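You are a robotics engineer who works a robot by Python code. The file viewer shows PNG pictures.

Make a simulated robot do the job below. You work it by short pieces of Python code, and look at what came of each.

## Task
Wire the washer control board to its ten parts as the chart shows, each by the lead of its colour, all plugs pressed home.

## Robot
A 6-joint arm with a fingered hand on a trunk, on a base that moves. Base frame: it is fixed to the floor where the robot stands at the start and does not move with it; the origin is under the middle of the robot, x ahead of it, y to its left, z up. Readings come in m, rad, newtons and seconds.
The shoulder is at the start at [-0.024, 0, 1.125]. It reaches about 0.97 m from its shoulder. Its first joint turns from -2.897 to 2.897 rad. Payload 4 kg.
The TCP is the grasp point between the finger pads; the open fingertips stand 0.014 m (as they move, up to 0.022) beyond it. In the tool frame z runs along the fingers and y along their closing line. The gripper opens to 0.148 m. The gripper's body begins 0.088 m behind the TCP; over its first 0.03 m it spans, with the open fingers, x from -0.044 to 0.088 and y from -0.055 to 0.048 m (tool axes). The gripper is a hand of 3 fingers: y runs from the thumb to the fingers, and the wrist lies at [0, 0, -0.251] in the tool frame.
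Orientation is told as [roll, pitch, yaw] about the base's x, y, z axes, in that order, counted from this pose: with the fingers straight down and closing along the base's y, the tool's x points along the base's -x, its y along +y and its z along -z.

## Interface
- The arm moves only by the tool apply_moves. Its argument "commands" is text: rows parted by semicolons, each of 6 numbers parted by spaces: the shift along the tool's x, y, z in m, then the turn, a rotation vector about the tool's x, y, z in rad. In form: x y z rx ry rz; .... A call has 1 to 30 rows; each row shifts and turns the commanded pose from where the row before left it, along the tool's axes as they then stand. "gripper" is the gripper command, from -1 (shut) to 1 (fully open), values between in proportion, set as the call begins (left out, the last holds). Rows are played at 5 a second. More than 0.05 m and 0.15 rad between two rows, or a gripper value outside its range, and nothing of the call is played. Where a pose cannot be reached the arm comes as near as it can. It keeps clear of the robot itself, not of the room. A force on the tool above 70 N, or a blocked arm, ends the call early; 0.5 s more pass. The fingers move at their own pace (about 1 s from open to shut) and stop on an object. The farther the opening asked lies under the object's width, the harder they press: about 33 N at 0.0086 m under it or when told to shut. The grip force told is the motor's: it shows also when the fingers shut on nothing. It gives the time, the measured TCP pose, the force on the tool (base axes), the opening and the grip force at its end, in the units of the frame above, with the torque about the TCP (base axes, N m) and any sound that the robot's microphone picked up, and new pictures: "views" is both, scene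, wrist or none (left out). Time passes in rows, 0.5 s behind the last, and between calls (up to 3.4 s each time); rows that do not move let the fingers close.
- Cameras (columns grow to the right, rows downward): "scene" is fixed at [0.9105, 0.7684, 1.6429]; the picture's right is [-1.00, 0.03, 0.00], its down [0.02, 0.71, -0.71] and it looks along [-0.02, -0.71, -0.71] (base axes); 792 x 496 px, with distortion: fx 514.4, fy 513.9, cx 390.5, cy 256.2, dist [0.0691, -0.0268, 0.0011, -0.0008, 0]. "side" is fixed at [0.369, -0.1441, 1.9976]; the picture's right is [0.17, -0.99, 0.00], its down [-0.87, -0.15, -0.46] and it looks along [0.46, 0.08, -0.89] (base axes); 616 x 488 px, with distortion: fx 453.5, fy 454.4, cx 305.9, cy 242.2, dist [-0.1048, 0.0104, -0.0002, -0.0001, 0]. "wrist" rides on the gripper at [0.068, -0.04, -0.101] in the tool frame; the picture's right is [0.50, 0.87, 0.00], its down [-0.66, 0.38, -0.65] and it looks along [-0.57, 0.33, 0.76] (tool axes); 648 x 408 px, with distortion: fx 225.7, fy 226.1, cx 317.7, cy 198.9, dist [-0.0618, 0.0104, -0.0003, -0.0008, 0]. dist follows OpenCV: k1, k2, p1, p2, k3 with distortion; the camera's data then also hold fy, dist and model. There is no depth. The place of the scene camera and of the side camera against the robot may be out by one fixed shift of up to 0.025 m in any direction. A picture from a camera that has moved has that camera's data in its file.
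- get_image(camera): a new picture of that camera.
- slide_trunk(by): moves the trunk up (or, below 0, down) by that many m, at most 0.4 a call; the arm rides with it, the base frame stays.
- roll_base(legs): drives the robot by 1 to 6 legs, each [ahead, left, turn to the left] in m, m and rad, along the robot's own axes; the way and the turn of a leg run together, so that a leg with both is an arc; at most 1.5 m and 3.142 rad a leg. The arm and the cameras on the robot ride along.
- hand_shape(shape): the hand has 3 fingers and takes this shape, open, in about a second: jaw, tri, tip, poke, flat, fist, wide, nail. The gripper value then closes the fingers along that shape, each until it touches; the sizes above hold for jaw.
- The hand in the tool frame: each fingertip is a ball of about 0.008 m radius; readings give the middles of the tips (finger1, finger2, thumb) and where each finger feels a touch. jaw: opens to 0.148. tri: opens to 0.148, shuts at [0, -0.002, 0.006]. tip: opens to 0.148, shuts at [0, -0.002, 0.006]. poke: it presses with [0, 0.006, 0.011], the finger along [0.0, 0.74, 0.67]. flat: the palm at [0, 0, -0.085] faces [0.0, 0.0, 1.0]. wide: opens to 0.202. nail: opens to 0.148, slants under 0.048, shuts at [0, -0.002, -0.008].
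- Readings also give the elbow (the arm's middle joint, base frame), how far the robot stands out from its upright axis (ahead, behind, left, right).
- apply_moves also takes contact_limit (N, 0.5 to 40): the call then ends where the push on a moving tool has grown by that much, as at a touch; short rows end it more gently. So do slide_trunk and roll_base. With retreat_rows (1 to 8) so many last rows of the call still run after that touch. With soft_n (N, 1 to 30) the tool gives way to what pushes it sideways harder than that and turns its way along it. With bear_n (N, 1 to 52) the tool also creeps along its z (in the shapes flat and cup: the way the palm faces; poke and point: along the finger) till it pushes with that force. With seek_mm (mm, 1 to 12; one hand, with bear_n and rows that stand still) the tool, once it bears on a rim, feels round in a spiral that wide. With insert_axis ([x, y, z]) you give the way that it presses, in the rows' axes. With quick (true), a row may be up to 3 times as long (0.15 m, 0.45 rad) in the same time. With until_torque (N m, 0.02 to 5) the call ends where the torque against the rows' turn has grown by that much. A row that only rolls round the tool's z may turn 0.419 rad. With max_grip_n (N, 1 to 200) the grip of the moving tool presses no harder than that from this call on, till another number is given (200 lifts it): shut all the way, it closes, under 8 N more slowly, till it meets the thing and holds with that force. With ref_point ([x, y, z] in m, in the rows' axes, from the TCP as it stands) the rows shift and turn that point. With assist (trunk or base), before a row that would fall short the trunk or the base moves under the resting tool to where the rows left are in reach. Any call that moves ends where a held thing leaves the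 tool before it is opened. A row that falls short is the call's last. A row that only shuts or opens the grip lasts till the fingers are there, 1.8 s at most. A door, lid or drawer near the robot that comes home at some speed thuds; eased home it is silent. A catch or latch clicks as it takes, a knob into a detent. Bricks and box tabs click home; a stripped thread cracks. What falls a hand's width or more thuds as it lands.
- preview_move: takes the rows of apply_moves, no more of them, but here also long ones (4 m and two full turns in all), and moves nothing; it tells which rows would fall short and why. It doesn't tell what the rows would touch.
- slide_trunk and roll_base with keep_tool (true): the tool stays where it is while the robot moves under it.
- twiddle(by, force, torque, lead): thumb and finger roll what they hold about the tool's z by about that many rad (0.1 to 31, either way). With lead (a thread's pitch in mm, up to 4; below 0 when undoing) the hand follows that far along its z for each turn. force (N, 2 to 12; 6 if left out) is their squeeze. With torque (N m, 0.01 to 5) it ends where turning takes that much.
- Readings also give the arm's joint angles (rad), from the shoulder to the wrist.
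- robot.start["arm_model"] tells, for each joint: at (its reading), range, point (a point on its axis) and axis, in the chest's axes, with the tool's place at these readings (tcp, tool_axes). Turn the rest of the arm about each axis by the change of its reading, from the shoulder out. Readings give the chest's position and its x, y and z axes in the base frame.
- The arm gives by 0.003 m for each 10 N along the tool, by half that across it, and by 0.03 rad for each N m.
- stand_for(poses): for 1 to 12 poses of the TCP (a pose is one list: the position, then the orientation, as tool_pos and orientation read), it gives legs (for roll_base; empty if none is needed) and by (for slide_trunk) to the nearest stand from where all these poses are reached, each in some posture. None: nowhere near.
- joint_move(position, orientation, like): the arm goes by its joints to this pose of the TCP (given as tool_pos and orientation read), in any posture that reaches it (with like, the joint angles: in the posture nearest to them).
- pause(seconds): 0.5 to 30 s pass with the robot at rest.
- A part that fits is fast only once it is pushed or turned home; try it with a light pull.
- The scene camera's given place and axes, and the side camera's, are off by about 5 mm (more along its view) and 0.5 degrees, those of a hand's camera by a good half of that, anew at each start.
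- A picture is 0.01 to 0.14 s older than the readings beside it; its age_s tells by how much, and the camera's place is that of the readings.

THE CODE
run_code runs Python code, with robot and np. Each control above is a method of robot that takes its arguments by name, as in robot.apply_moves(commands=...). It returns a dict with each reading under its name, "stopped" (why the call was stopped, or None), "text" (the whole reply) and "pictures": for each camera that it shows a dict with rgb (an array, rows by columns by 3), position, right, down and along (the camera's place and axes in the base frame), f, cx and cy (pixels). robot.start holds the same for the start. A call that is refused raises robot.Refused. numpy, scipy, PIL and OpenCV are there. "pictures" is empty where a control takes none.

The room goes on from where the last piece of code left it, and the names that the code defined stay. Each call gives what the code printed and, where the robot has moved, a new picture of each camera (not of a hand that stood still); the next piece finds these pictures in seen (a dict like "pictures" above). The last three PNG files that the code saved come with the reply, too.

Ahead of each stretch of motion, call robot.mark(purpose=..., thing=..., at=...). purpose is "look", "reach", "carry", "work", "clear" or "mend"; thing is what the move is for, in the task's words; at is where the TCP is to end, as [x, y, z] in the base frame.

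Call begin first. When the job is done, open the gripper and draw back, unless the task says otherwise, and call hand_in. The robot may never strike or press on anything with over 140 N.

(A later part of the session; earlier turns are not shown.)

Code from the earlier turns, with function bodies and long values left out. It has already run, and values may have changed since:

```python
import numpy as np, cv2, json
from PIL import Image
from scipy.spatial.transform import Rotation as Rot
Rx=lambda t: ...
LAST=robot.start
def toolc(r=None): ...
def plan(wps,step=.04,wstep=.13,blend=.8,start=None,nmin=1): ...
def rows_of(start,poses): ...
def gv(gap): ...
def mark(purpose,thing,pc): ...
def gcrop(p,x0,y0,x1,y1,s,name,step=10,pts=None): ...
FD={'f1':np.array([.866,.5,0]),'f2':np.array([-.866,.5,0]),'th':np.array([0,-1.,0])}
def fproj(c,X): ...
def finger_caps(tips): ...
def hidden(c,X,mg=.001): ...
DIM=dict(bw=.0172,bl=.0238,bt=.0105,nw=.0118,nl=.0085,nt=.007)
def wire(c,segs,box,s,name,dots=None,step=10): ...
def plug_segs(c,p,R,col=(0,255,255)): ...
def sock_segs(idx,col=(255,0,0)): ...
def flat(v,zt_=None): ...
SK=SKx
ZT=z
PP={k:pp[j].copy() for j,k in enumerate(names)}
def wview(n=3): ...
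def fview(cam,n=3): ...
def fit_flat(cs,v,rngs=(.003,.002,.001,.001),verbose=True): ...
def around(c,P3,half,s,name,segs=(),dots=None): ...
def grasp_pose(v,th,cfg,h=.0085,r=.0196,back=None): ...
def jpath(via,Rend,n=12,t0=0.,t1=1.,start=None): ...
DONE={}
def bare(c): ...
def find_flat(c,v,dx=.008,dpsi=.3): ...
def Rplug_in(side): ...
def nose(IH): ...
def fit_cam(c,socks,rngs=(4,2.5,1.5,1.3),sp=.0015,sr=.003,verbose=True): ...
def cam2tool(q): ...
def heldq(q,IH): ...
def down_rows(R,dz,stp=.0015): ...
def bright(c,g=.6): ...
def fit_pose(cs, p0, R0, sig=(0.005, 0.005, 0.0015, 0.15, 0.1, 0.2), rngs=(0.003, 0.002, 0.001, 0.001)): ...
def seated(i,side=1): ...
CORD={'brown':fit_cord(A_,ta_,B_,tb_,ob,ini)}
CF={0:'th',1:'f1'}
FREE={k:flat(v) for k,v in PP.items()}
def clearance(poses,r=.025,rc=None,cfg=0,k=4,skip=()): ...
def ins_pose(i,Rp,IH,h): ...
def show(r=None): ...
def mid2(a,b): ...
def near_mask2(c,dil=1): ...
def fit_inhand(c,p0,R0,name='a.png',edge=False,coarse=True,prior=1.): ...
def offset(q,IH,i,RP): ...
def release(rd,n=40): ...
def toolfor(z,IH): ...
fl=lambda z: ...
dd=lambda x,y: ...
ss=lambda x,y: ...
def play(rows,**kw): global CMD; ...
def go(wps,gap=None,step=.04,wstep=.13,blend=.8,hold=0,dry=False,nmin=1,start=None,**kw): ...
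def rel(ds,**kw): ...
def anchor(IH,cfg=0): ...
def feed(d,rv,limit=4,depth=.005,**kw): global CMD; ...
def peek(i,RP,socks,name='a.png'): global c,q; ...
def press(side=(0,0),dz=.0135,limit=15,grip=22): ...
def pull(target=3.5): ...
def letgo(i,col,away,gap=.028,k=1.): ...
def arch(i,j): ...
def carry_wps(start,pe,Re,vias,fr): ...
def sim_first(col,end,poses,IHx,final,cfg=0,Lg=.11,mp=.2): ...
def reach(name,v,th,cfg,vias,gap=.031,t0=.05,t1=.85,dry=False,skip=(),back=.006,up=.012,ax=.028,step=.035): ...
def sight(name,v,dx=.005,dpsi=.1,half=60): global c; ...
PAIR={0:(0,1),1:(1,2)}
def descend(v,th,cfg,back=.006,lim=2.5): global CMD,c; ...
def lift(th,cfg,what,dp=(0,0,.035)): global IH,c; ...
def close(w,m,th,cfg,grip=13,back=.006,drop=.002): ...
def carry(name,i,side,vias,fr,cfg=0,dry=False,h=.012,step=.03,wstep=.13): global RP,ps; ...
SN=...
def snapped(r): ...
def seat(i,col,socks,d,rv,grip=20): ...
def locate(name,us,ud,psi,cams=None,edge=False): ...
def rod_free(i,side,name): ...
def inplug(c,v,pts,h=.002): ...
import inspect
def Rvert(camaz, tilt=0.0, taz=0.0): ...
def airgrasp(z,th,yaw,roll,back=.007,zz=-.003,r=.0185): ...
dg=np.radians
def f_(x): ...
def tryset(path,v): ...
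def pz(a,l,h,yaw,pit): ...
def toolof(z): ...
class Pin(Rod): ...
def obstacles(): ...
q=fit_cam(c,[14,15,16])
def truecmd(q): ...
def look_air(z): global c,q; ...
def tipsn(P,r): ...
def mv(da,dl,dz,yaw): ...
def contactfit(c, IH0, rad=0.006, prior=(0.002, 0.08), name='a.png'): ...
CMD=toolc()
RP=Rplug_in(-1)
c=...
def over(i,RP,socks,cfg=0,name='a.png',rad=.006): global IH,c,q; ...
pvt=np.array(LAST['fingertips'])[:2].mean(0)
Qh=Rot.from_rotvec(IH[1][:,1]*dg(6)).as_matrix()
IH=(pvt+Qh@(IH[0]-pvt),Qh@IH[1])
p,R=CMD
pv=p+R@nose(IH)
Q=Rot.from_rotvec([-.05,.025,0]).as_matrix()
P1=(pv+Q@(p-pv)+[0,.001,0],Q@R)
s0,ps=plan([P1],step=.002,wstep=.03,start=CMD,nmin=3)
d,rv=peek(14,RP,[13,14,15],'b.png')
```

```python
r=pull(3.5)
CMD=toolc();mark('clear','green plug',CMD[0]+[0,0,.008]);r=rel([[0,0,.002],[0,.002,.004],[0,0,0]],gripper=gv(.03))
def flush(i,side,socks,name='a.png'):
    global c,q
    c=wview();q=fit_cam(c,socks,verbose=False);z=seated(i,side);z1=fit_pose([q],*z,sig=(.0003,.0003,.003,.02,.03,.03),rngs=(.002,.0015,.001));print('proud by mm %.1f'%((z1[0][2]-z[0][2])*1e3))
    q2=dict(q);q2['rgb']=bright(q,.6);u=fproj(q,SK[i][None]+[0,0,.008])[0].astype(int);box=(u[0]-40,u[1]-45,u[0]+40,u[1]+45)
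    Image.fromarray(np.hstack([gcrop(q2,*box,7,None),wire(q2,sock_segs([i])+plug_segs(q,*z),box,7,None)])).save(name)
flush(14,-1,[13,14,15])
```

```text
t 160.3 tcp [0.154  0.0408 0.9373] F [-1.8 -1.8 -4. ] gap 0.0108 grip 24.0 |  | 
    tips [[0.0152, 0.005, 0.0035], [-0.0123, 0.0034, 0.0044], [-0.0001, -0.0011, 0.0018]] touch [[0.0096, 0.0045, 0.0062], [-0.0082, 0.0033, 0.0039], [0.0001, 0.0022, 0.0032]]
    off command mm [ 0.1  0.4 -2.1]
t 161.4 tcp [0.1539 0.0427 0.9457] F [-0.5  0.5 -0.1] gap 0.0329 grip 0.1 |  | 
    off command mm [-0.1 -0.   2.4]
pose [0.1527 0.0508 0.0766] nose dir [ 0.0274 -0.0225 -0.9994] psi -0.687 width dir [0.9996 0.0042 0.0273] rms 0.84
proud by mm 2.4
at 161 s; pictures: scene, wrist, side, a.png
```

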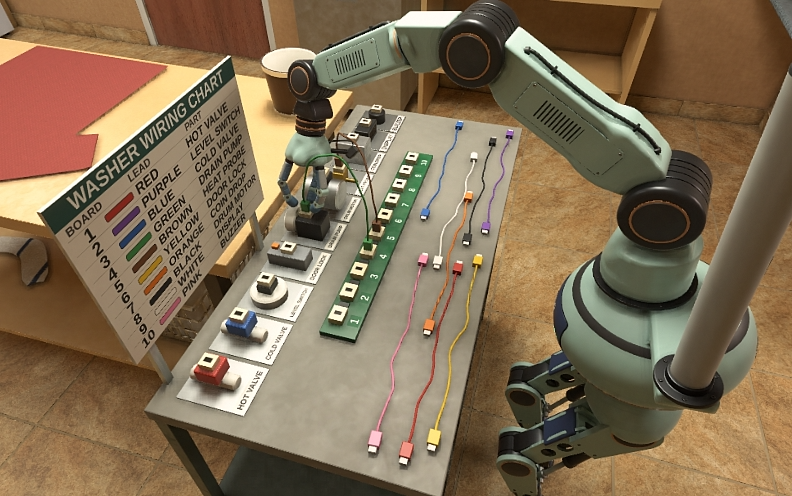

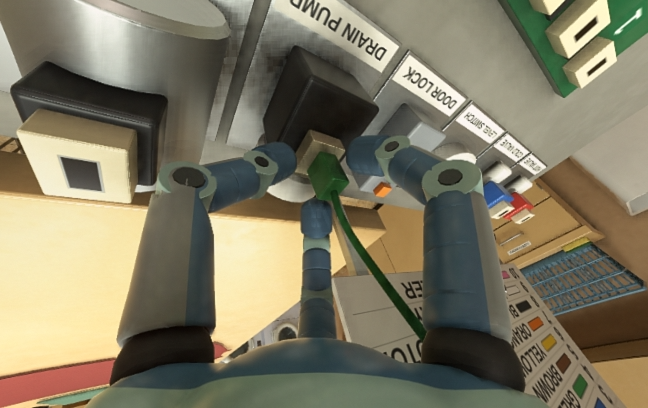

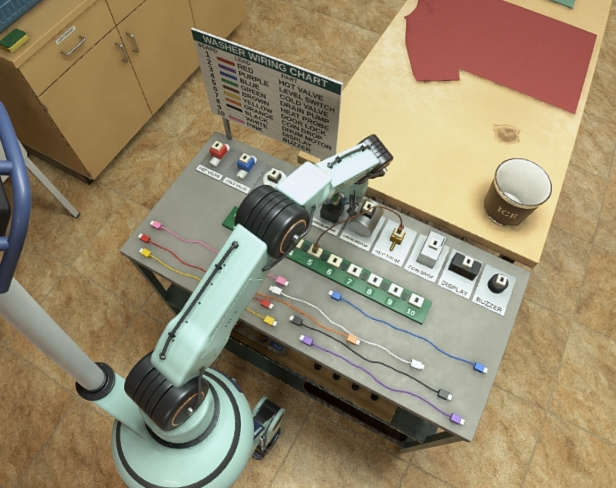

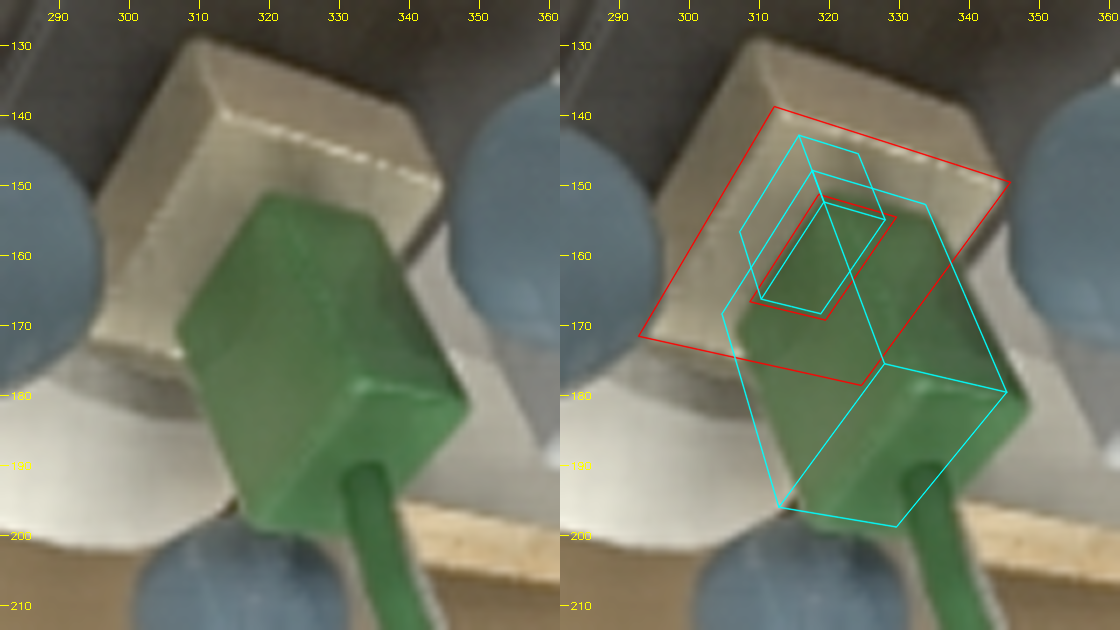

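```python
p,R=cam2tool(q);z=(seated(14,-1)[0]+[0,0,.0026],RP);m=(tipsn((p,R),.017)-z[0])@z[1];print(np.round(m*1e3,1).tolist())
sh=z[1]@(np.array([-.005,0,-.002])-m[:2].mean(0));print(sh)
mark('work','green plug into drain pump',CMD[0]+sh-[0,0,.003])
r=rel([sh,[0,0,0]],gripper=gv(.026))
r=rel([[0,0,0]]*3+[[0,0,-.0022]]*6,gripper=-1,max_grip_n=24,contact_limit=22)
c=wview();q=fit_cam(c,[13,14,15]);q2=dict(q);q2['rgb']=bright(q,.6);Image.fromarray(np.hstack([gcrop(q2,285,125,365,215,7,None),wire(q2,sock_segs([14])+plug_segs(q,*seated(14,-1)),(285,125,365,215),7,None)])).save('a.png')
```

```text
[[-4.6, -13.8, -3.8], [-6.1, 15.6, -2.5], [2.4, 0.3, 21.1]]
[-0.0009 -0.0011 -0.0004]
t 162.3 tcp [0.1531 0.0417 0.944 ] F [-0.  -0.2  0.5] gap 0.0235 grip 0.1 |  | 
    tips [[0.0165, 0.0069, 0.0047], [-0.0163, 0.0069, 0.0048], [-0.0001, -0.0157, 0.0038]] touch [[0.0088, 0.0065, 0.0052], [-0.0085, 0.0071, 0.0039], None]
    off command mm [-0.   0.1  1.1]
t 165.6 tcp [0.1518 0.0397 0.9392] F [-3.2 -4.3 13.2] gap 0.0101 grip 23.4 |  | 
    tips [[0.0148, 0.0059, 0.0055], [-0.0136, 0.0061, 0.004], [0.0001, -0.002, 0.002]] touch [[0.0089, 0.0062, 0.0062], [-0.0085, 0.0072, 0.0042], [-0.0013, 0.0012, 0.0036]]
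    off command mm [-1.2 -1.9  9.5]
cam fit mm [-1.4863  0.4876  1.6787] rot [-0.0018  0.0031 -0.0018] n 43 rms 0.73
at 166 s; pictures: scene, wrist, side, a.png
```

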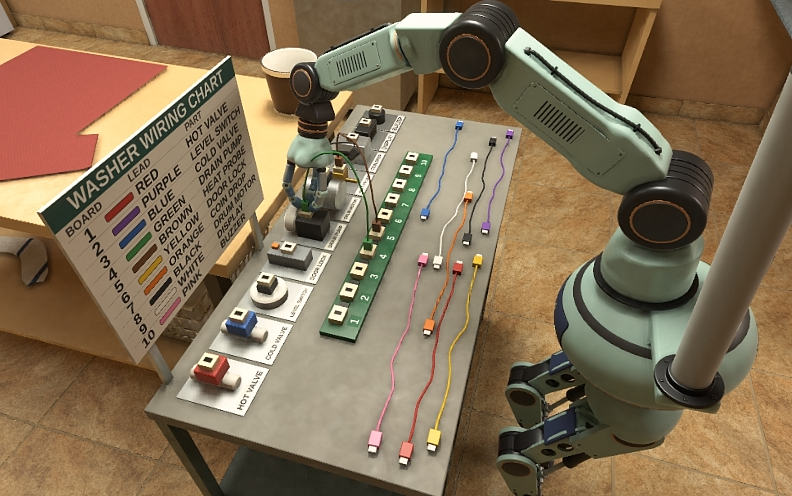

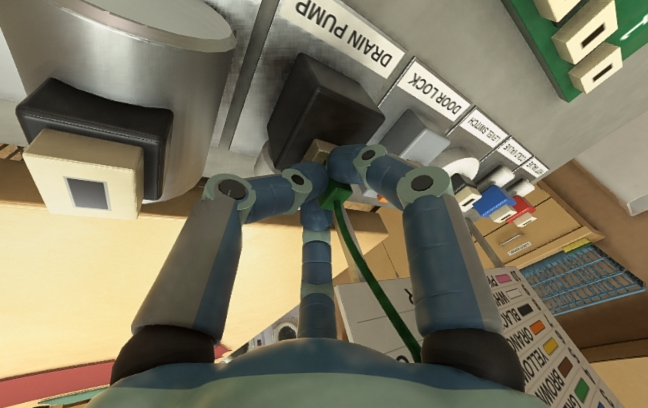

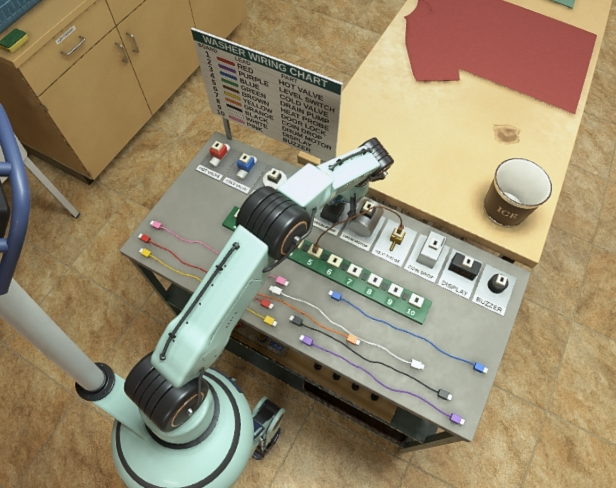

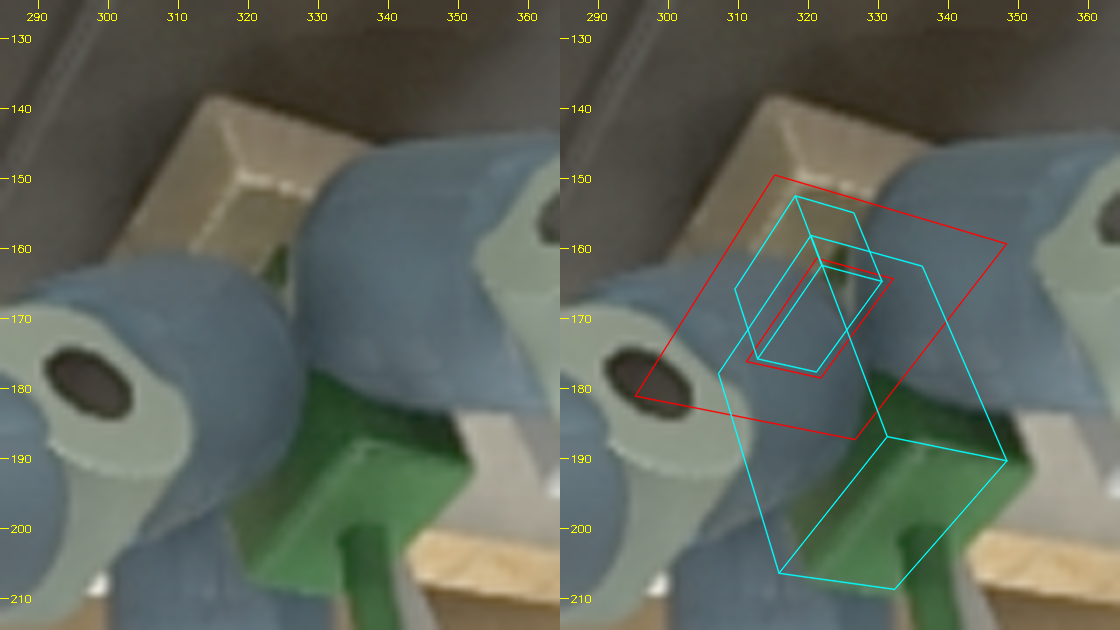

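```python
mark('clear','green plug',toolc()[0]+[0,0,.008]);r=rel([[0,0,.007],[0,.001,.005],[0,0,.003],[0,0,0]],gripper=gv(.03))
flush(14,-1,[13,14,15])
```

```text
t 166.9 tcp [0.153  0.0433 0.9467] F [-0.1 -0.3 -0.1] gap 0.0312 grip 0.0 |  | 
    off command mm [-0.   0.7  2. ]
pose [0.153  0.0505 0.0762] nose dir [ 0.033   0.0053 -0.9994] psi 0.160 width dir [0.9994 0.0035 0.033 ] rms 0.67
proud by mm 2.0
at 167 s; pictures: scene, wrist, side, a.png
```

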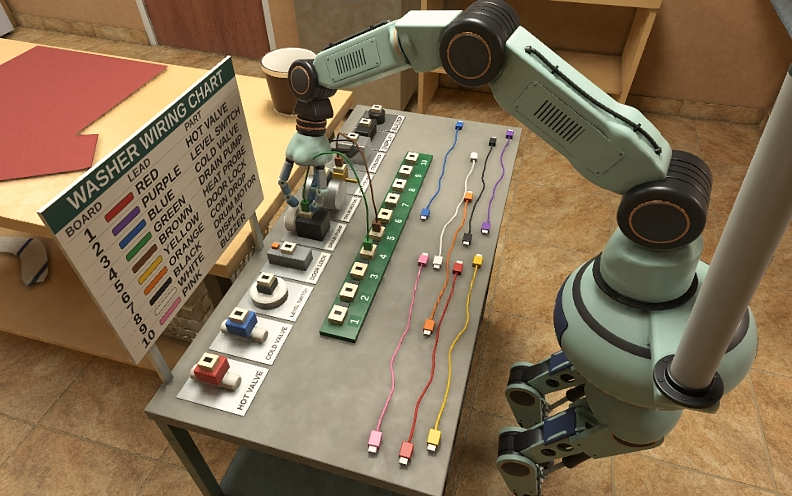

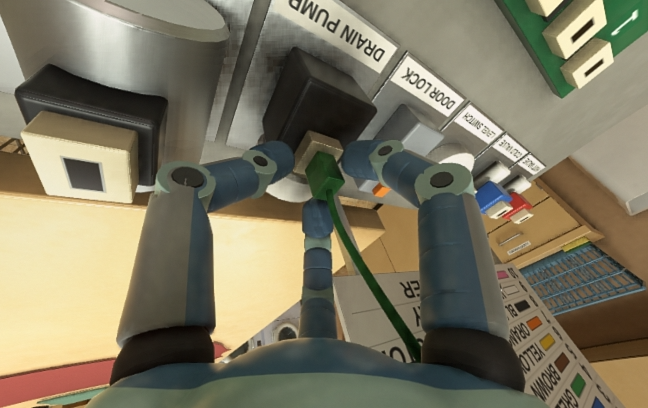

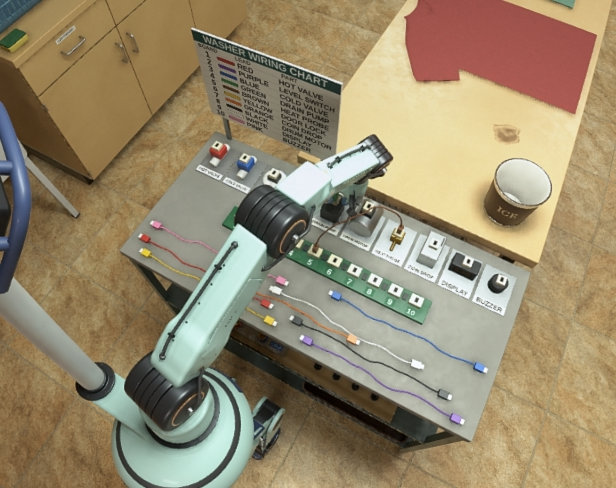

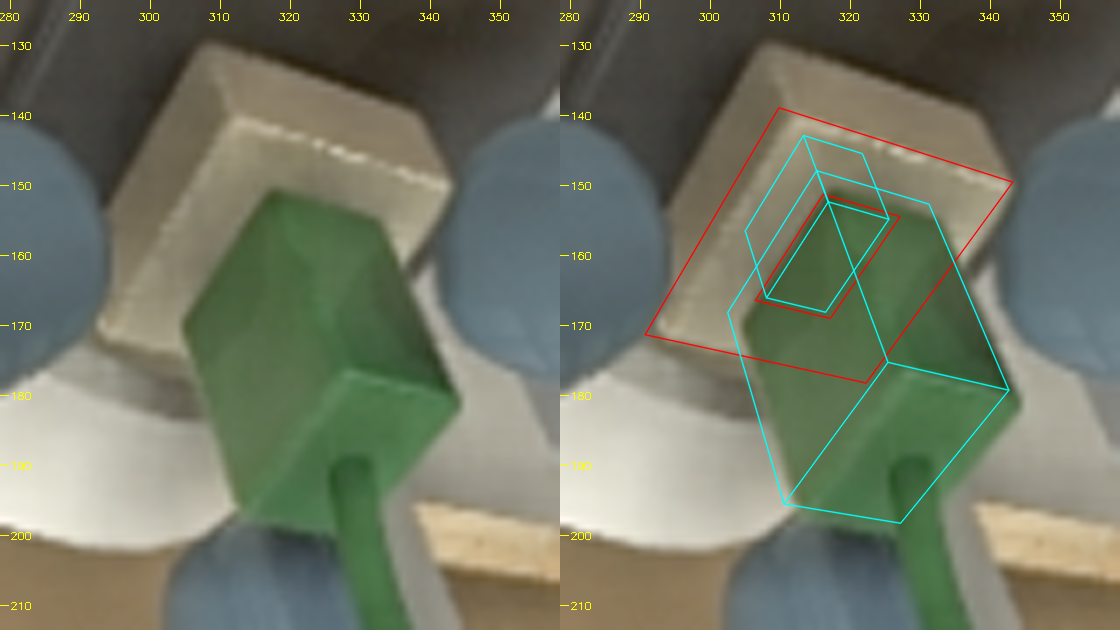

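```python
DONE[14]='green';CORD['green']=arch(3,14);print(np.round(CORD['green'][::3]-[0,0,ZT],3).tolist())
sc=fview('scene');dc=fview('side')
def drawcords(name='a.png'):
    ims=[]
    for k,box,s in((sc,(180,90,540,470),2.6),(dc,(130,120,530,440),3.09)):
        segs=[(X[i],X[i+1],(255,0,255)) for X in CORD.values() for i in range(0,len(X)-1,2)]+sum([plug_segs(bare(k),*z) for z in FREE.values()],[])
        ims.append(wire(k,segs,box,s,None,step=50)[:988])
    Image.fromarray(np.hstack(ims)).save(name)
drawcords()
for th in(45,48,52):
  for dy in(0,-.1,-.2):
    v=PP['blueL']+[0,0,dy];print(th,dy,clearance([grasp_pose(v,dg(th),1,h=.0088,r=.0185,back=.006)],r=.022,cfg=1,skip=('blueL','table'),k=3))
print(PP['blueL'],PAIR,CF);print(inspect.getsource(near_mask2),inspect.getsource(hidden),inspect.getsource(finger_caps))
```

```text
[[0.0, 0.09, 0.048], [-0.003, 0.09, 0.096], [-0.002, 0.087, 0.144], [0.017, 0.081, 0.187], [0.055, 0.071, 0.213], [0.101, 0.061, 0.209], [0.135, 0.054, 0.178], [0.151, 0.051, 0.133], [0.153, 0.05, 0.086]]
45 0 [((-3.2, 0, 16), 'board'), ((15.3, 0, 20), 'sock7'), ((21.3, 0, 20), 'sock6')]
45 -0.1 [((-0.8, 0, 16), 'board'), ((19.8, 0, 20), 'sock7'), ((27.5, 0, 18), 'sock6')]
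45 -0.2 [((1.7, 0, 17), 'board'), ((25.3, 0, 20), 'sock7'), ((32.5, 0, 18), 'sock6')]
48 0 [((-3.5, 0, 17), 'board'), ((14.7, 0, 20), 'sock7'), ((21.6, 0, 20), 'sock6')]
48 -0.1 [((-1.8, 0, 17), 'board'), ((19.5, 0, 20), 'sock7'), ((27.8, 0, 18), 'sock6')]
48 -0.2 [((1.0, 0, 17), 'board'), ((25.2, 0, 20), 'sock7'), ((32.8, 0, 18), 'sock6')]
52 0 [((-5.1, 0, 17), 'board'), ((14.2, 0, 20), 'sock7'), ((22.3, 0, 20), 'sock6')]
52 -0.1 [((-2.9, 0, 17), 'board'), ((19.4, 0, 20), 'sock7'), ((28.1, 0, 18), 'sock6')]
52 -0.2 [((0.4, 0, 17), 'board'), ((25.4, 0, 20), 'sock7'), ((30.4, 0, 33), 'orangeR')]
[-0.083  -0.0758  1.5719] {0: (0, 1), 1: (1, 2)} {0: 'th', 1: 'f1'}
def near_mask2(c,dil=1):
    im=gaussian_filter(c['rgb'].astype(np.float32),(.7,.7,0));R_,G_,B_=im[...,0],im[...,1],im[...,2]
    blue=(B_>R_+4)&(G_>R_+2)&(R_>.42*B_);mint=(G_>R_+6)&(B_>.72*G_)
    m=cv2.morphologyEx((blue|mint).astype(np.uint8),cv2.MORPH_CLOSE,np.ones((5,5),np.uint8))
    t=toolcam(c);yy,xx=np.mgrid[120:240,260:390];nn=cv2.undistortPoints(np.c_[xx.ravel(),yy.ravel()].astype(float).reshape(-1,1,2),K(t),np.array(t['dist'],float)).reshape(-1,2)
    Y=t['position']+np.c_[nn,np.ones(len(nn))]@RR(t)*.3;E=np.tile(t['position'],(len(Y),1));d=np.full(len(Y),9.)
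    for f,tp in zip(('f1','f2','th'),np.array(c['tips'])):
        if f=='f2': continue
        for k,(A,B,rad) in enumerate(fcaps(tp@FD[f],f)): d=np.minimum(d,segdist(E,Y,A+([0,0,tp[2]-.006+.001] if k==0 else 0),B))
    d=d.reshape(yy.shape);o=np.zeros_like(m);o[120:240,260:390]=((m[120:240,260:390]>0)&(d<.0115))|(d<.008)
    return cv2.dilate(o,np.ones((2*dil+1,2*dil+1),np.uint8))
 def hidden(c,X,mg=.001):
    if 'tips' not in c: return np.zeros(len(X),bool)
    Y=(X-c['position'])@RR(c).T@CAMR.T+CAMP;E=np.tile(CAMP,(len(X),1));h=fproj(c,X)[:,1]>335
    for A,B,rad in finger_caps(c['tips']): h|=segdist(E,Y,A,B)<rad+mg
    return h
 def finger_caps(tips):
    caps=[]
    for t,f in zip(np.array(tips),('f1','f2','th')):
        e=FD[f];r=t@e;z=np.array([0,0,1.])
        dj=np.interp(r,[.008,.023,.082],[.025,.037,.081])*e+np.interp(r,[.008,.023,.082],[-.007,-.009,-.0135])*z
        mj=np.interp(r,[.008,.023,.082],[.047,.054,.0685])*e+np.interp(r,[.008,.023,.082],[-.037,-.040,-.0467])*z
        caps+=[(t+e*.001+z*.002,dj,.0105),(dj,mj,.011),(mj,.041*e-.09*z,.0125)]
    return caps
at 167 s; pictures: none, as the robot has not moved
```

```python
def drawcords(name='b.png'):
    ims=[]
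    for k,box,s in((sc,(180,90,540,470),2),(dc,(130,100,530,480),2)):
        segs=[(X[i],X[i+1],(255,0,255)) for X in CORD.values() for i in range(0,len(X)-1,2)]+sum([plug_segs(bare(k),*z) for z in FREE.values()],[])
        ims.append(wire(k,segs,box,s,None,step=50))
    Image.fromarray(np.hstack(ims)).save(name)
drawcords()
TH=dg(50);GAP=.028
def reach(name,v,th,cfg,vias,gap=GAP,t0=.05,t1=.85,dry=False,skip=(),back=.006,up=.012,ax=.022,step=.035,pre=()):
    pg,Rg=grasp_pose(v,th,cfg,h=.0088,r=.022,back=back);hov=pg-Rg[:,2]*ax+[0,0,up]
    wps=list(pre)+jpath([np.array([a,l,ZT+h]) for a,l,h in vias]+[hov+[0,0,.022],hov],Rg,t0=t0,t1=t1,start=pre[-1] if len(pre) else CMD)
    ps=go(wps,dry=True,step=step,wstep=.14);print('way',clearance(ps,r=.022,cfg=cfg,k=4),'\ngrasp',clearance([(pg,Rg)],r=.022,cfg=cfg,skip=(name,'table')+skip,k=3))
    if dry: return ps
    mark('reach',name[:-1]+' lead, plug',hov);return go(wps,gap=gap,step=step,wstep=.14,hold=2)
CMD=toolc();vb=PP['blueL']+[-.002,0,-.1]
ps=reach('blueL',vb,TH,1,[(.156,.035,.13),(.15,.01,.22),(.08,-.01,.26),(-.05,-.07,.22),(-.085,-.10,.12)],t0=.35,t1=.9,dry=True)
print([clearance([p],r=.022,k=1)[0] for p in ps])
```

```text
18 rows margin 0.51 reach 0.676 jump 0.11
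way [((-5.1, 0, 42), 'cord brown'), ((6.3, 2, 0), 'cord green'), ((9.0, 0, 0), 'plug14'), ((19.0, 17, 12), 'blueL')] 
grasp [((-0.0, 0, 17), 'board'), ((21.4, 0, 20), 'sock7'), ((29.4, 0, 18), 'sock6')]
[((-5.1, 0, 42), 'cord brown'), ((6.6, 0, 9), 'cord green'), ((6.3, 0, 0), 'cord green'), ((16.3, 0, 0), 'cord green'), ((31.3, 0, 0), 'cord green'), ((45.6, 0, 0), 'cord green'), ((52.4, 0, 24), 'cord brown'), ((50.2, 0, 24), 'cord brown'), ((53.7, 0, 12), 'cord brown'), ((53.9, 0, 12), 'cord brown'), ((68.3, 0, 12), 'cord brown'), ((83.6, 0, 16), 'cord brown'), ((94.3, 0, 16), 'cord brown'), ((109.9, 0, 12), 'cord brown'), ((93.0, 0, 12), 'sock6'), ((65.3, 0, 12), 'board'), ((33.6, 0, 12), 'blueL'), ((19.0, 0, 12), 'blueL')]
at 167 s; pictures: b.png
```

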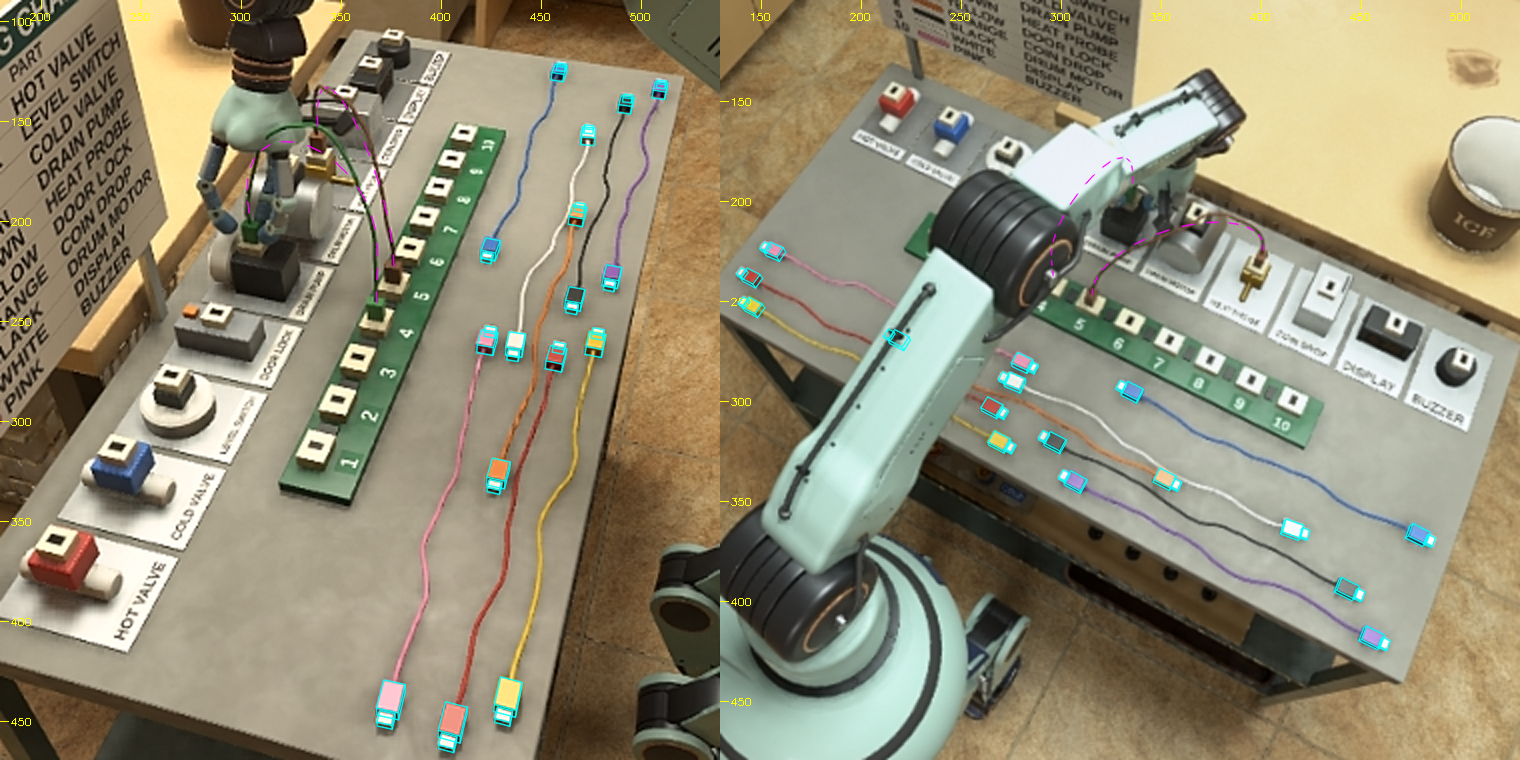

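```python
vias=[(.168,.022,.16),(.16,.008,.225),(.08,-.015,.265),(-.05,-.07,.22),(-.085,-.10,.12)]
pre=[(np.array([.159,.038,ZT+.115]),CMD[1])]
ps=reach('blueL',vb,TH,1,vias,t0=.25,t1=.9,dry=True,pre=pre)
print([clearance([p],r=.022,k=1)[0] for p in ps[:7]])
r=reach('blueL',vb,TH,1,vias,t0=.25,t1=.9,pre=pre)
v=sight('blueL',PP['blueL']);print(v)
```

```text
18 rows margin 0.47 reach 0.688 jump 0.11
way [((-3.8, 0, 42), 'cord brown'), ((0.1, 1, 0), 'cord green'), ((7.6, 0, 0), 'plug14'), ((19.0, 17, 12), 'blueL')] 
grasp [((-0.0, 0, 17), 'board'), ((21.4, 0, 20), 'sock7'), ((29.4, 0, 18), 'sock6')]
[((-3.8, 0, 42), 'cord brown'), ((0.1, 0, 0), 'cord green'), ((6.7, 0, 1), 'cord green'), ((21.1, 0, 0), 'cord green'), ((35.6, 0, 0), 'cord green'), ((46.8, 0, 0), 'cord green'), ((55.8, 0, 24), 'cord brown')]
18 rows margin 0.47 reach 0.688 jump 0.11
way [((-3.8, 0, 42), 'cord brown'), ((0.1, 1, 0), 'cord green'), ((7.6, 0, 0), 'plug14'), ((19.0, 17, 12), 'blueL')] 
grasp [((-0.0, 0, 17), 'board'), ((21.4, 0, 20), 'sock7'), ((29.4, 0, 18), 'sock6')]
20 rows margin 0.47 reach 0.688 jump 0.11
t 171.0 tcp [-0.0881 -0.0946  0.9068] F [ 0.5 -0.1 -0.9] gap 0.028 grip 0.0 |  | 
    off command mm [-1.1  1.5 -0.2]
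flat [-0.0824 -0.0755  1.5828] moved [0.0006 0.0003 0.0109]
[-0.0824 -0.0755  1.5828]
at 171 s; pictures: scene, wrist, side, a.png
```

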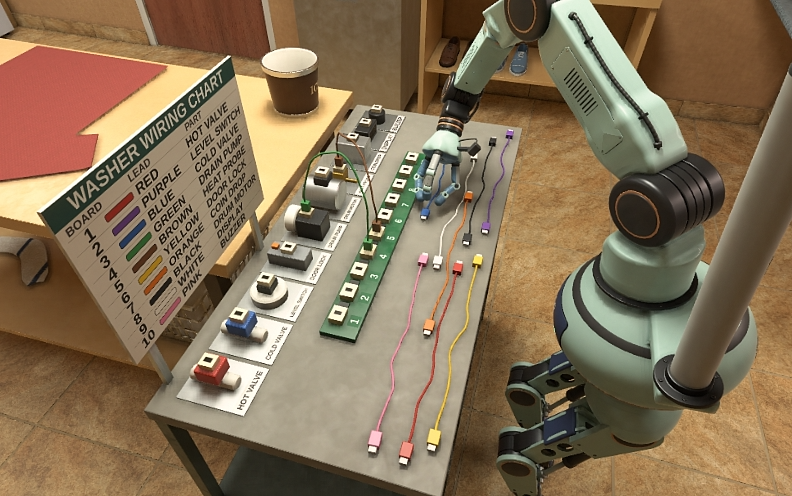

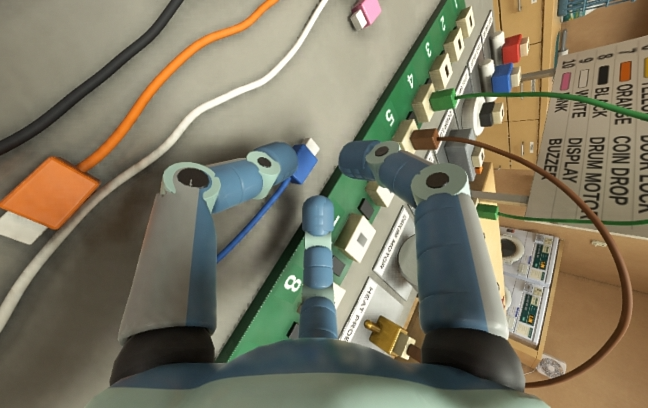

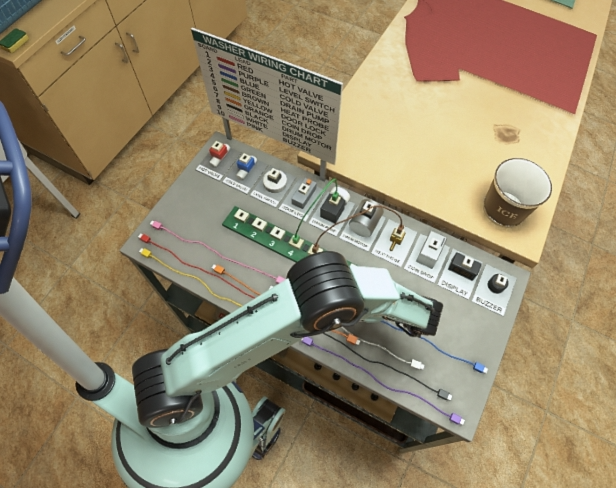

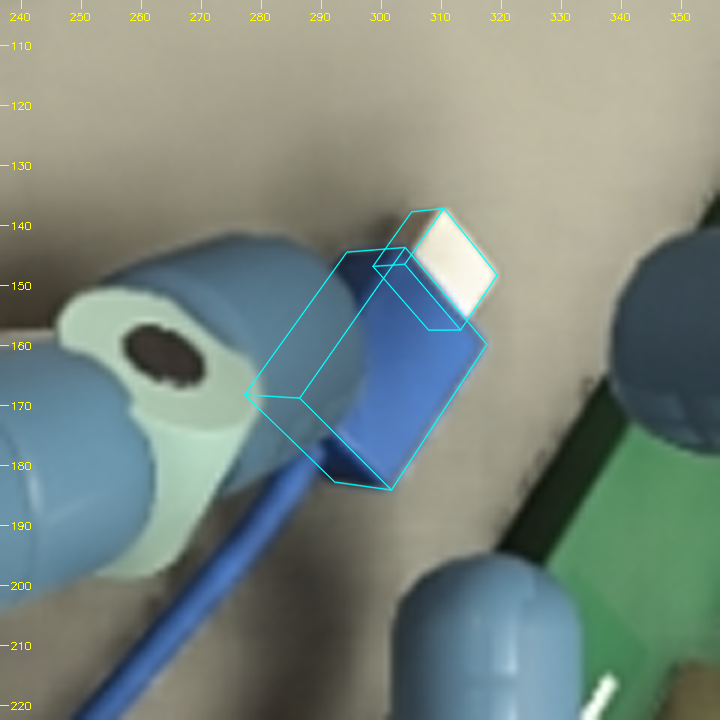

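```python
def descend(v,th,cfg,back=.006,lim=2.5,off=(0,0,0)):
    global CMD,c
    CMD=cam2tool(c);pg,Rg=grasp_pose(v+off,th,cfg,h=.0088,r=.022,back=back)
    s0,a=plan([(pg+[0,0,.010],Rg)],step=.008,start=CMD);b=down_rows(Rg,.0135,.0023)
    r=play(rows_of(s0,a)+b,contact_limit=lim)
    c=wview();w=fit_flat(c,v,rngs=(.0015,.001,.001),verbose=False);p,R=cam2tool(c);m=(np.array(LAST['fingertips'])[list(PAIR[cfg])]@R.T+p-flat(w)[0])@flat(w)[1]
    print('tips in the plug frame mm',np.round(m*1e3,1).tolist(),'plug moved',np.round(w-v,4));return w,m
def close(w,m,th,cfg,grip=5,back=.006,drop=.003,push=(0,0)):
    global c,IH
    mm=m.mean(0);sh=flat(w)[1]@np.array([np.clip(-back-(mm[0]+.0015),-.003,.003)*.7,-mm[1]*.5*(not any(push)),0])+[push[0],push[1],0]
    mark('work','plug',CMD[0]);r=rel([sh*.8+[0,0,-drop*.7],sh*.2+[0,0,-drop*.3]]+[[0,0,0]]*3,gripper=-1,max_grip_n=grip)
    if r['grip_force']<.8*grip: r=rel([[0,0,0]]*2)
    c=wview();p,R=cam2tool(c);z=flat(w);tp=np.array(r['fingertips'])[list(PAIR[cfg])].mean(0)@R.T+p;z=(z[0]+z[1][:,1]*((tp-z[0])@z[1][:,1]),z[1])
    IH=contactfit(c,(R.T@(z[0]-p),R.T@z[1]),rad=.0063,prior=(.002,.08));return r
w,m=descend(v,TH,1,off=(-.0018,0,-.1))
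if np.abs(m[:,1]).min()>.0155 and m[:,2].max()<.007: r=close(w,m,TH,1,drop=max(.003,m[:,2].mean()-.0005),push=(-.003,0))
```

```text
t 173.5 tcp [-0.0834 -0.0788  0.8866] F [-2.3  0.7  1.1] gap 0.0277 grip 0.0 | stopped in row 9: the force on the tool changed by as much as was aske | 
    tips [[0.0191, 0.0113, 0.0063], [-0.0181, 0.0093, 0.0044], [0.0, -0.022, 0.0057]] touch [None, [-0.0388, 0.0227, -0.0059], None]
    off command mm [0. 0. 0.]
tips in the plug frame mm [[-8.2, -17.0, 8.9], [-4.1, 19.0, 8.1]] plug moved [-0.0019 -0.0003 -0.0128]
at 174 s; pictures: scene, wrist, side
```

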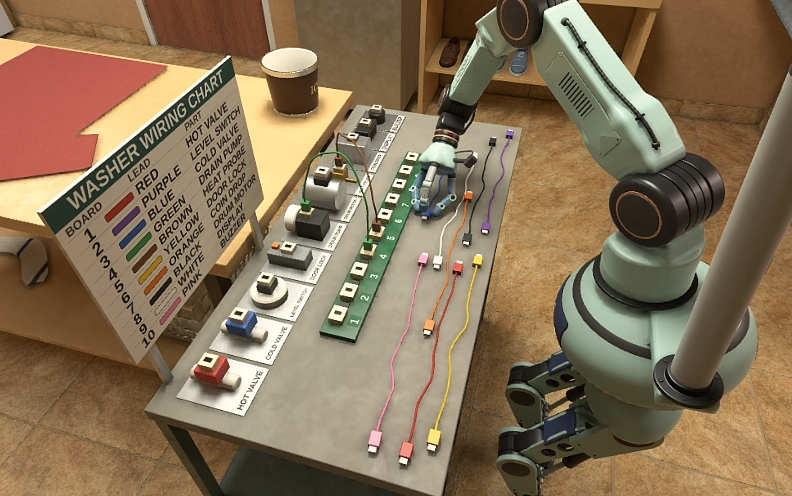

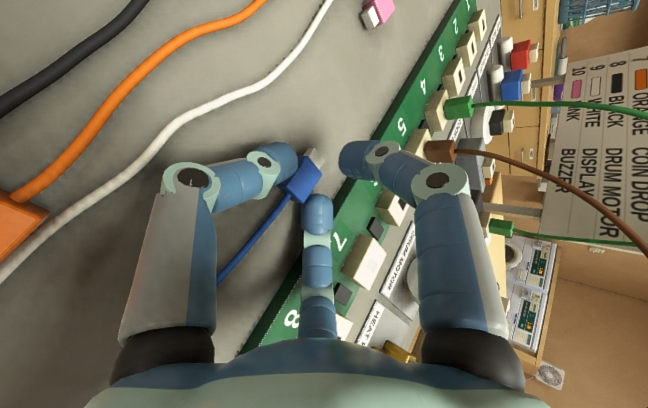

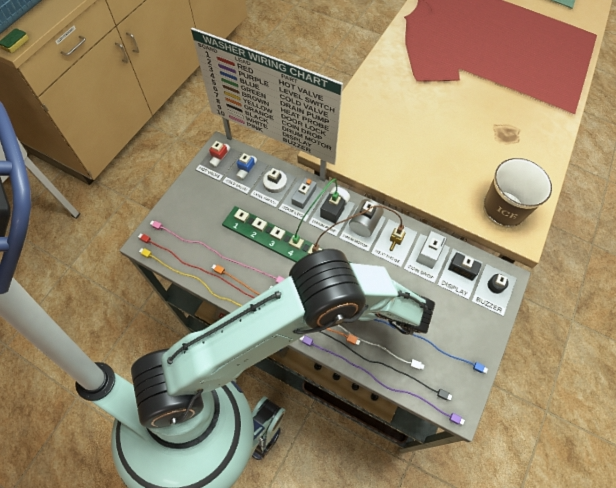

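```python
def fcaps(r,f):
    e=FD[f];z=np.array([0,0,1.]);tip=e*(r+.0005)+z*.006
    dj=np.interp(r,[0,.0155,.025,.082],[.019,.0325,.0405,.081])*e+np.interp(r,[0,.0155,.025,.082],[-.008,-.0075,-.0095,-.014])*z
    mj=np.interp(r,[0,.0155,.025,.082],[.040,.048,.053,.067])*e+np.interp(r,[0,.0155,.025,.082],[-.038,-.040,-.0415,-.047])*z
    return [(tip,dj,.0085),(dj,mj,.009),(mj,.041*e-.09*z,.0105)]
r=rel([[-.003,0,0],[-.0028,0,-.0005],[.0005,0,-.0022],[.0003,0,-.0022],[0,0,-.002],[0,0,-.002]],contact_limit=3)
c=wview();w0=w;w=find_flat(c,w+[-.004,0,-.05],dx=.003,dpsi=.12);p,R=cam2tool(c);m=(np.array(LAST['fingertips'])[list(PAIR[1])]@R.T+p-flat(w)[0])@flat(w)[1];print(np.round(m*1e3,1).tolist())
if np.abs(m[:,1]).min()>.0145 and m[:,2].max()<.0048: r=close(w,m,TH,1,drop=.003)
else: around(c,flat(w)[0],60,6,'a.png',plug_segs(c,*flat(w)))
```

```text
t 175.2 tcp [-0.0885 -0.0801  0.8813] F [-0.3 -0.2  0.4] gap 0.0281 grip 0.0 | stopped in row 6: the force on the tool changed by as much as was aske | 
    tips [[0.0191, 0.0113, 0.0063], [-0.0202, 0.0112, 0.0063], [0.0, -0.022, 0.0057]] touch [None, None, [-0.0047, -0.0227, 0.0153]]
    off command mm [0. 0. 0.]
flat [-0.0843 -0.0767  1.5823] moved [ 0.004  -0.0009  0.0623]
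[[-8.7, -16.2, 4.0], [-4.8, 22.5, 5.1]]
at 175 s; pictures: scene, wrist, side, a.png
```

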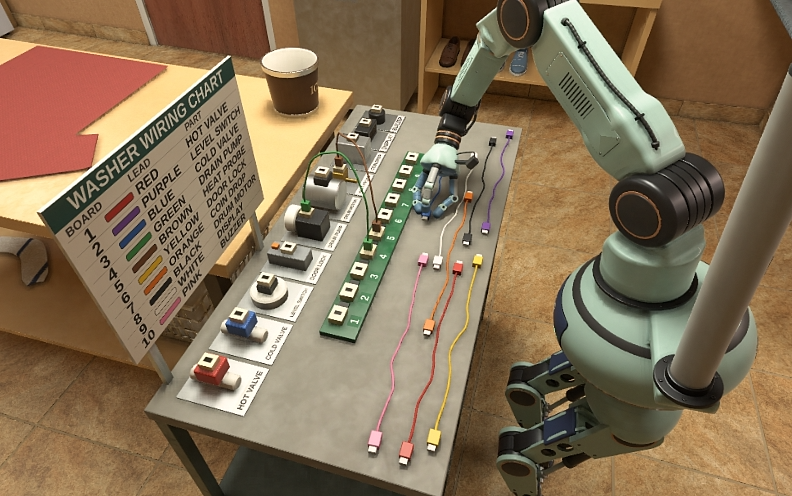

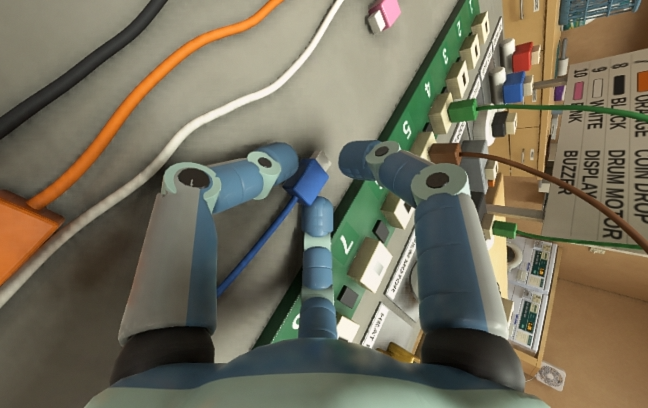

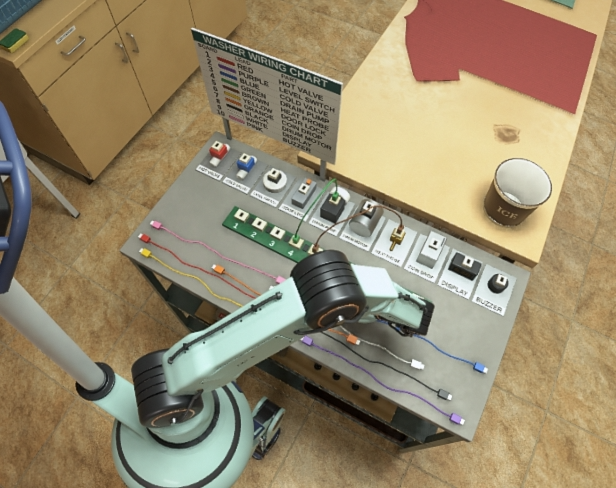

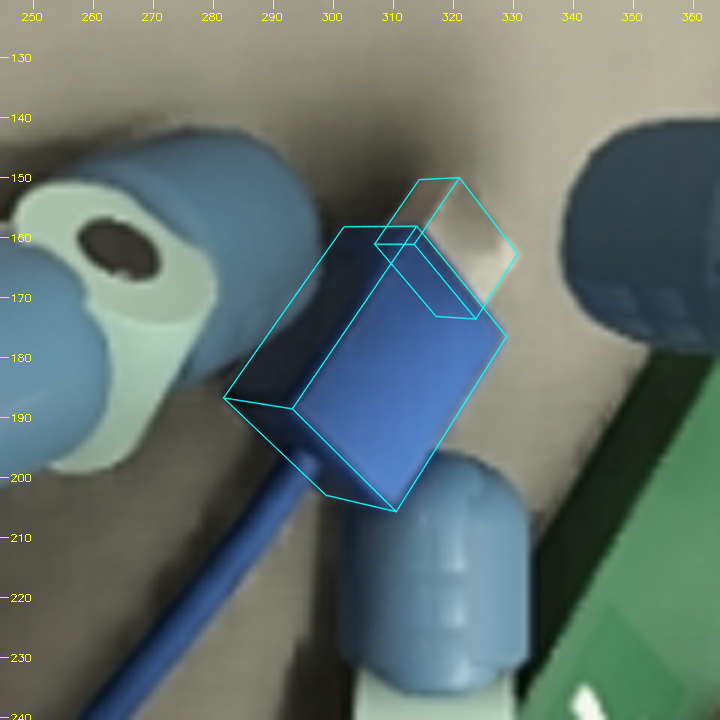

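```python
r=close(w,m,TH,1,drop=.0035,push=(.001,0))
```

```text
t 176.7 tcp [-0.0894 -0.0813  0.8792] F [-0.6  0.3  3.5] gap 0.0159 grip 4.8 |  | 
    tips [[0.0051, 0.0028, 0.0052], [-0.0162, 0.0101, 0.0048], [-0.0003, -0.0176, 0.0053]] touch [[0.0017, 0.0014, 0.0123], [-0.0123, 0.0043, 0.0057], [-0.0041, -0.0142, 0.0095]]
    off command mm [-1.9 -0.6  1.4]
in hand: theta 50.1 tips [[4.4, -0.7, 13.9], [-6.7, -16.2, 2.1], [-3.7, 15.6, 3.1]] n 63 rms 0.72 moved [ 0.2  0.  -1.2] [-0.04  0.   -0.01]
at 177 s; pictures: scene, wrist, side, a.png
```

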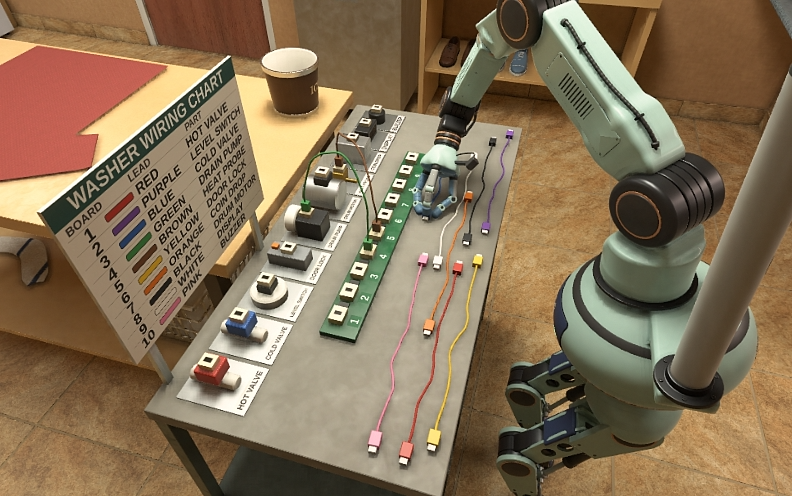

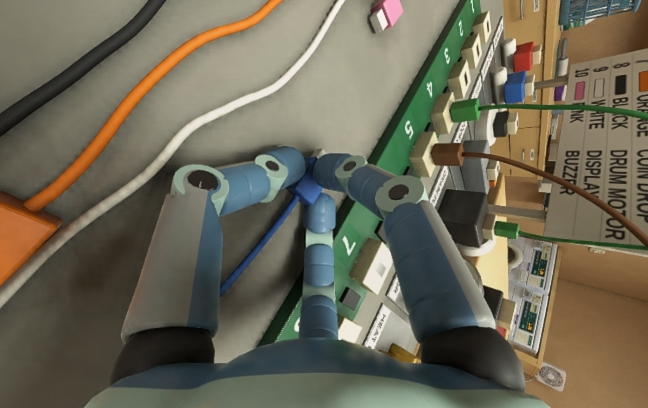

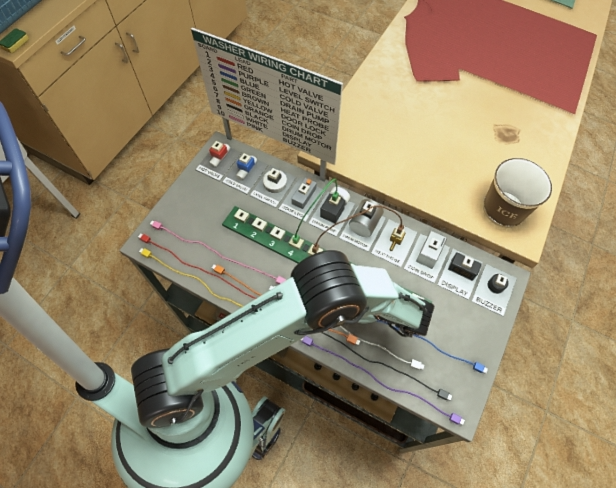

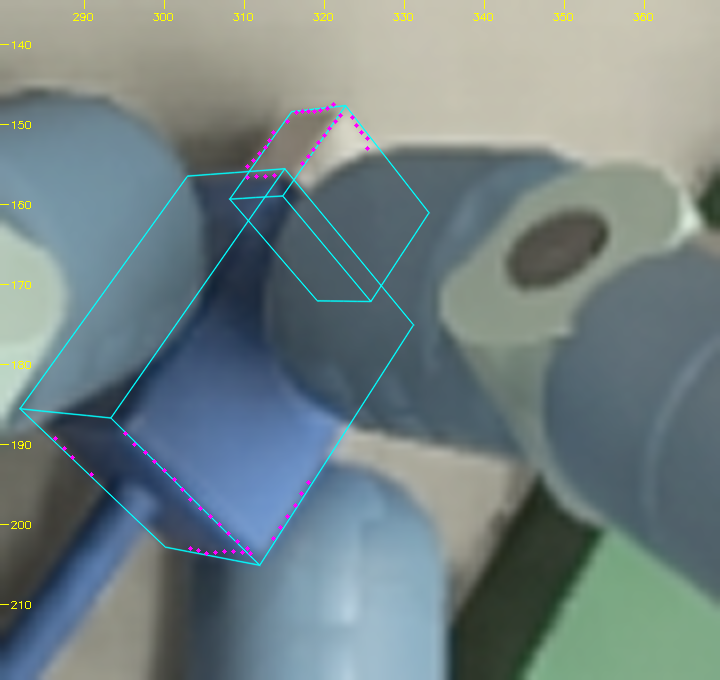

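```python
def carry(name,i,side,vias,fr,cfg=0,dry=False,h=.010,step=.035,wstep=.14,grip=7.5,last=(0,0,.018),sim=None,up=.02):
    global RP,ps
    RP=Rplug_in(side);pe,Re=ins_pose(i,RP,IH,h);wps=[(CMD[0]+[0,0,up],CMD[1])]+carry_wps(CMD,pe,Re,vias,fr);wps[-2]=(pe+last,Re)
    ps=go(wps,dry=True,step=step,wstep=wstep);print('way',clearance(ps[1:],r=.0165,rc=.005,cfg=cfg,skip=(name,),k=3),'home',clearance([ins_pose(i,RP,IH,-DIM['nl'])],r=.0165,rc=.003,cfg=cfg,skip=(name,),k=3))
    if dry: return ps
    mark('carry','%s plug to %s'%(name[:-1],SN[i]),pe);return go(wps,step=step,wstep=wstep,hold=2,gripper=-1,max_grip_n=grip)
FREE['blueL']=heldq(c,IH)
for vias in ([(-.11,-.02,.07),(-.11,.13,.09),(-.05,.17,.085)],[(-.13,.0,.07),(-.12,.17,.09),(-.04,.18,.085)]):
    ps=carry('blueL',2,1,vias,[.15,.7,1],cfg=1,dry=True);rd=sim_first('blue','L',ps,IH,seated(2,1),cfg=1)
```

```text
16 rows margin 0.32 reach 0.544 jump 0.41
way [((17.5, 14, 1), 'sock2'), ((17.5, 14, 4), 'sock1'), ((29.5, 14, 4), 'board')] home [((-0.6, 0, 1), 'sock2'), ((0.9, 0, 5), 'sock1'), ((11.3, 0, 4), 'board')]
  free plug p [-0.088 -0.185  0.006] nose [-0.31 -0.95 -0.  ] face [-0.01 -0.    1.  ] hand-cord 32 
  cord [[-0.007, 0.114, 0.096], [-0.019, 0.053, 0.092], [-0.032, -0.002, 0.062], [-0.047, -0.055, 0.03], [-0.065, -0.113, 0.011]]
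16 rows margin 0.28 reach 0.544 jump 0.47
way [((17.5, 14, 1), 'sock2'), ((17.5, 14, 4), 'sock1'), ((29.5, 0, 24), 'table')] home [((-0.6, 0, 1), 'sock2'), ((0.9, 0, 5), 'sock1'), ((11.3, 0, 4), 'board')]
  free plug p [-0.098 -0.177  0.006] nose [-0.38 -0.93 -0.  ] face [-0. -0.  1.] hand-cord 32 
  cord [[-0.006, 0.116, 0.098], [-0.017, 0.055, 0.096], [-0.031, 0.0, 0.065], [-0.048, -0.051, 0.032], [-0.069, -0.107, 0.011]]
at 177 s; pictures: none, as the robot has not moved
```

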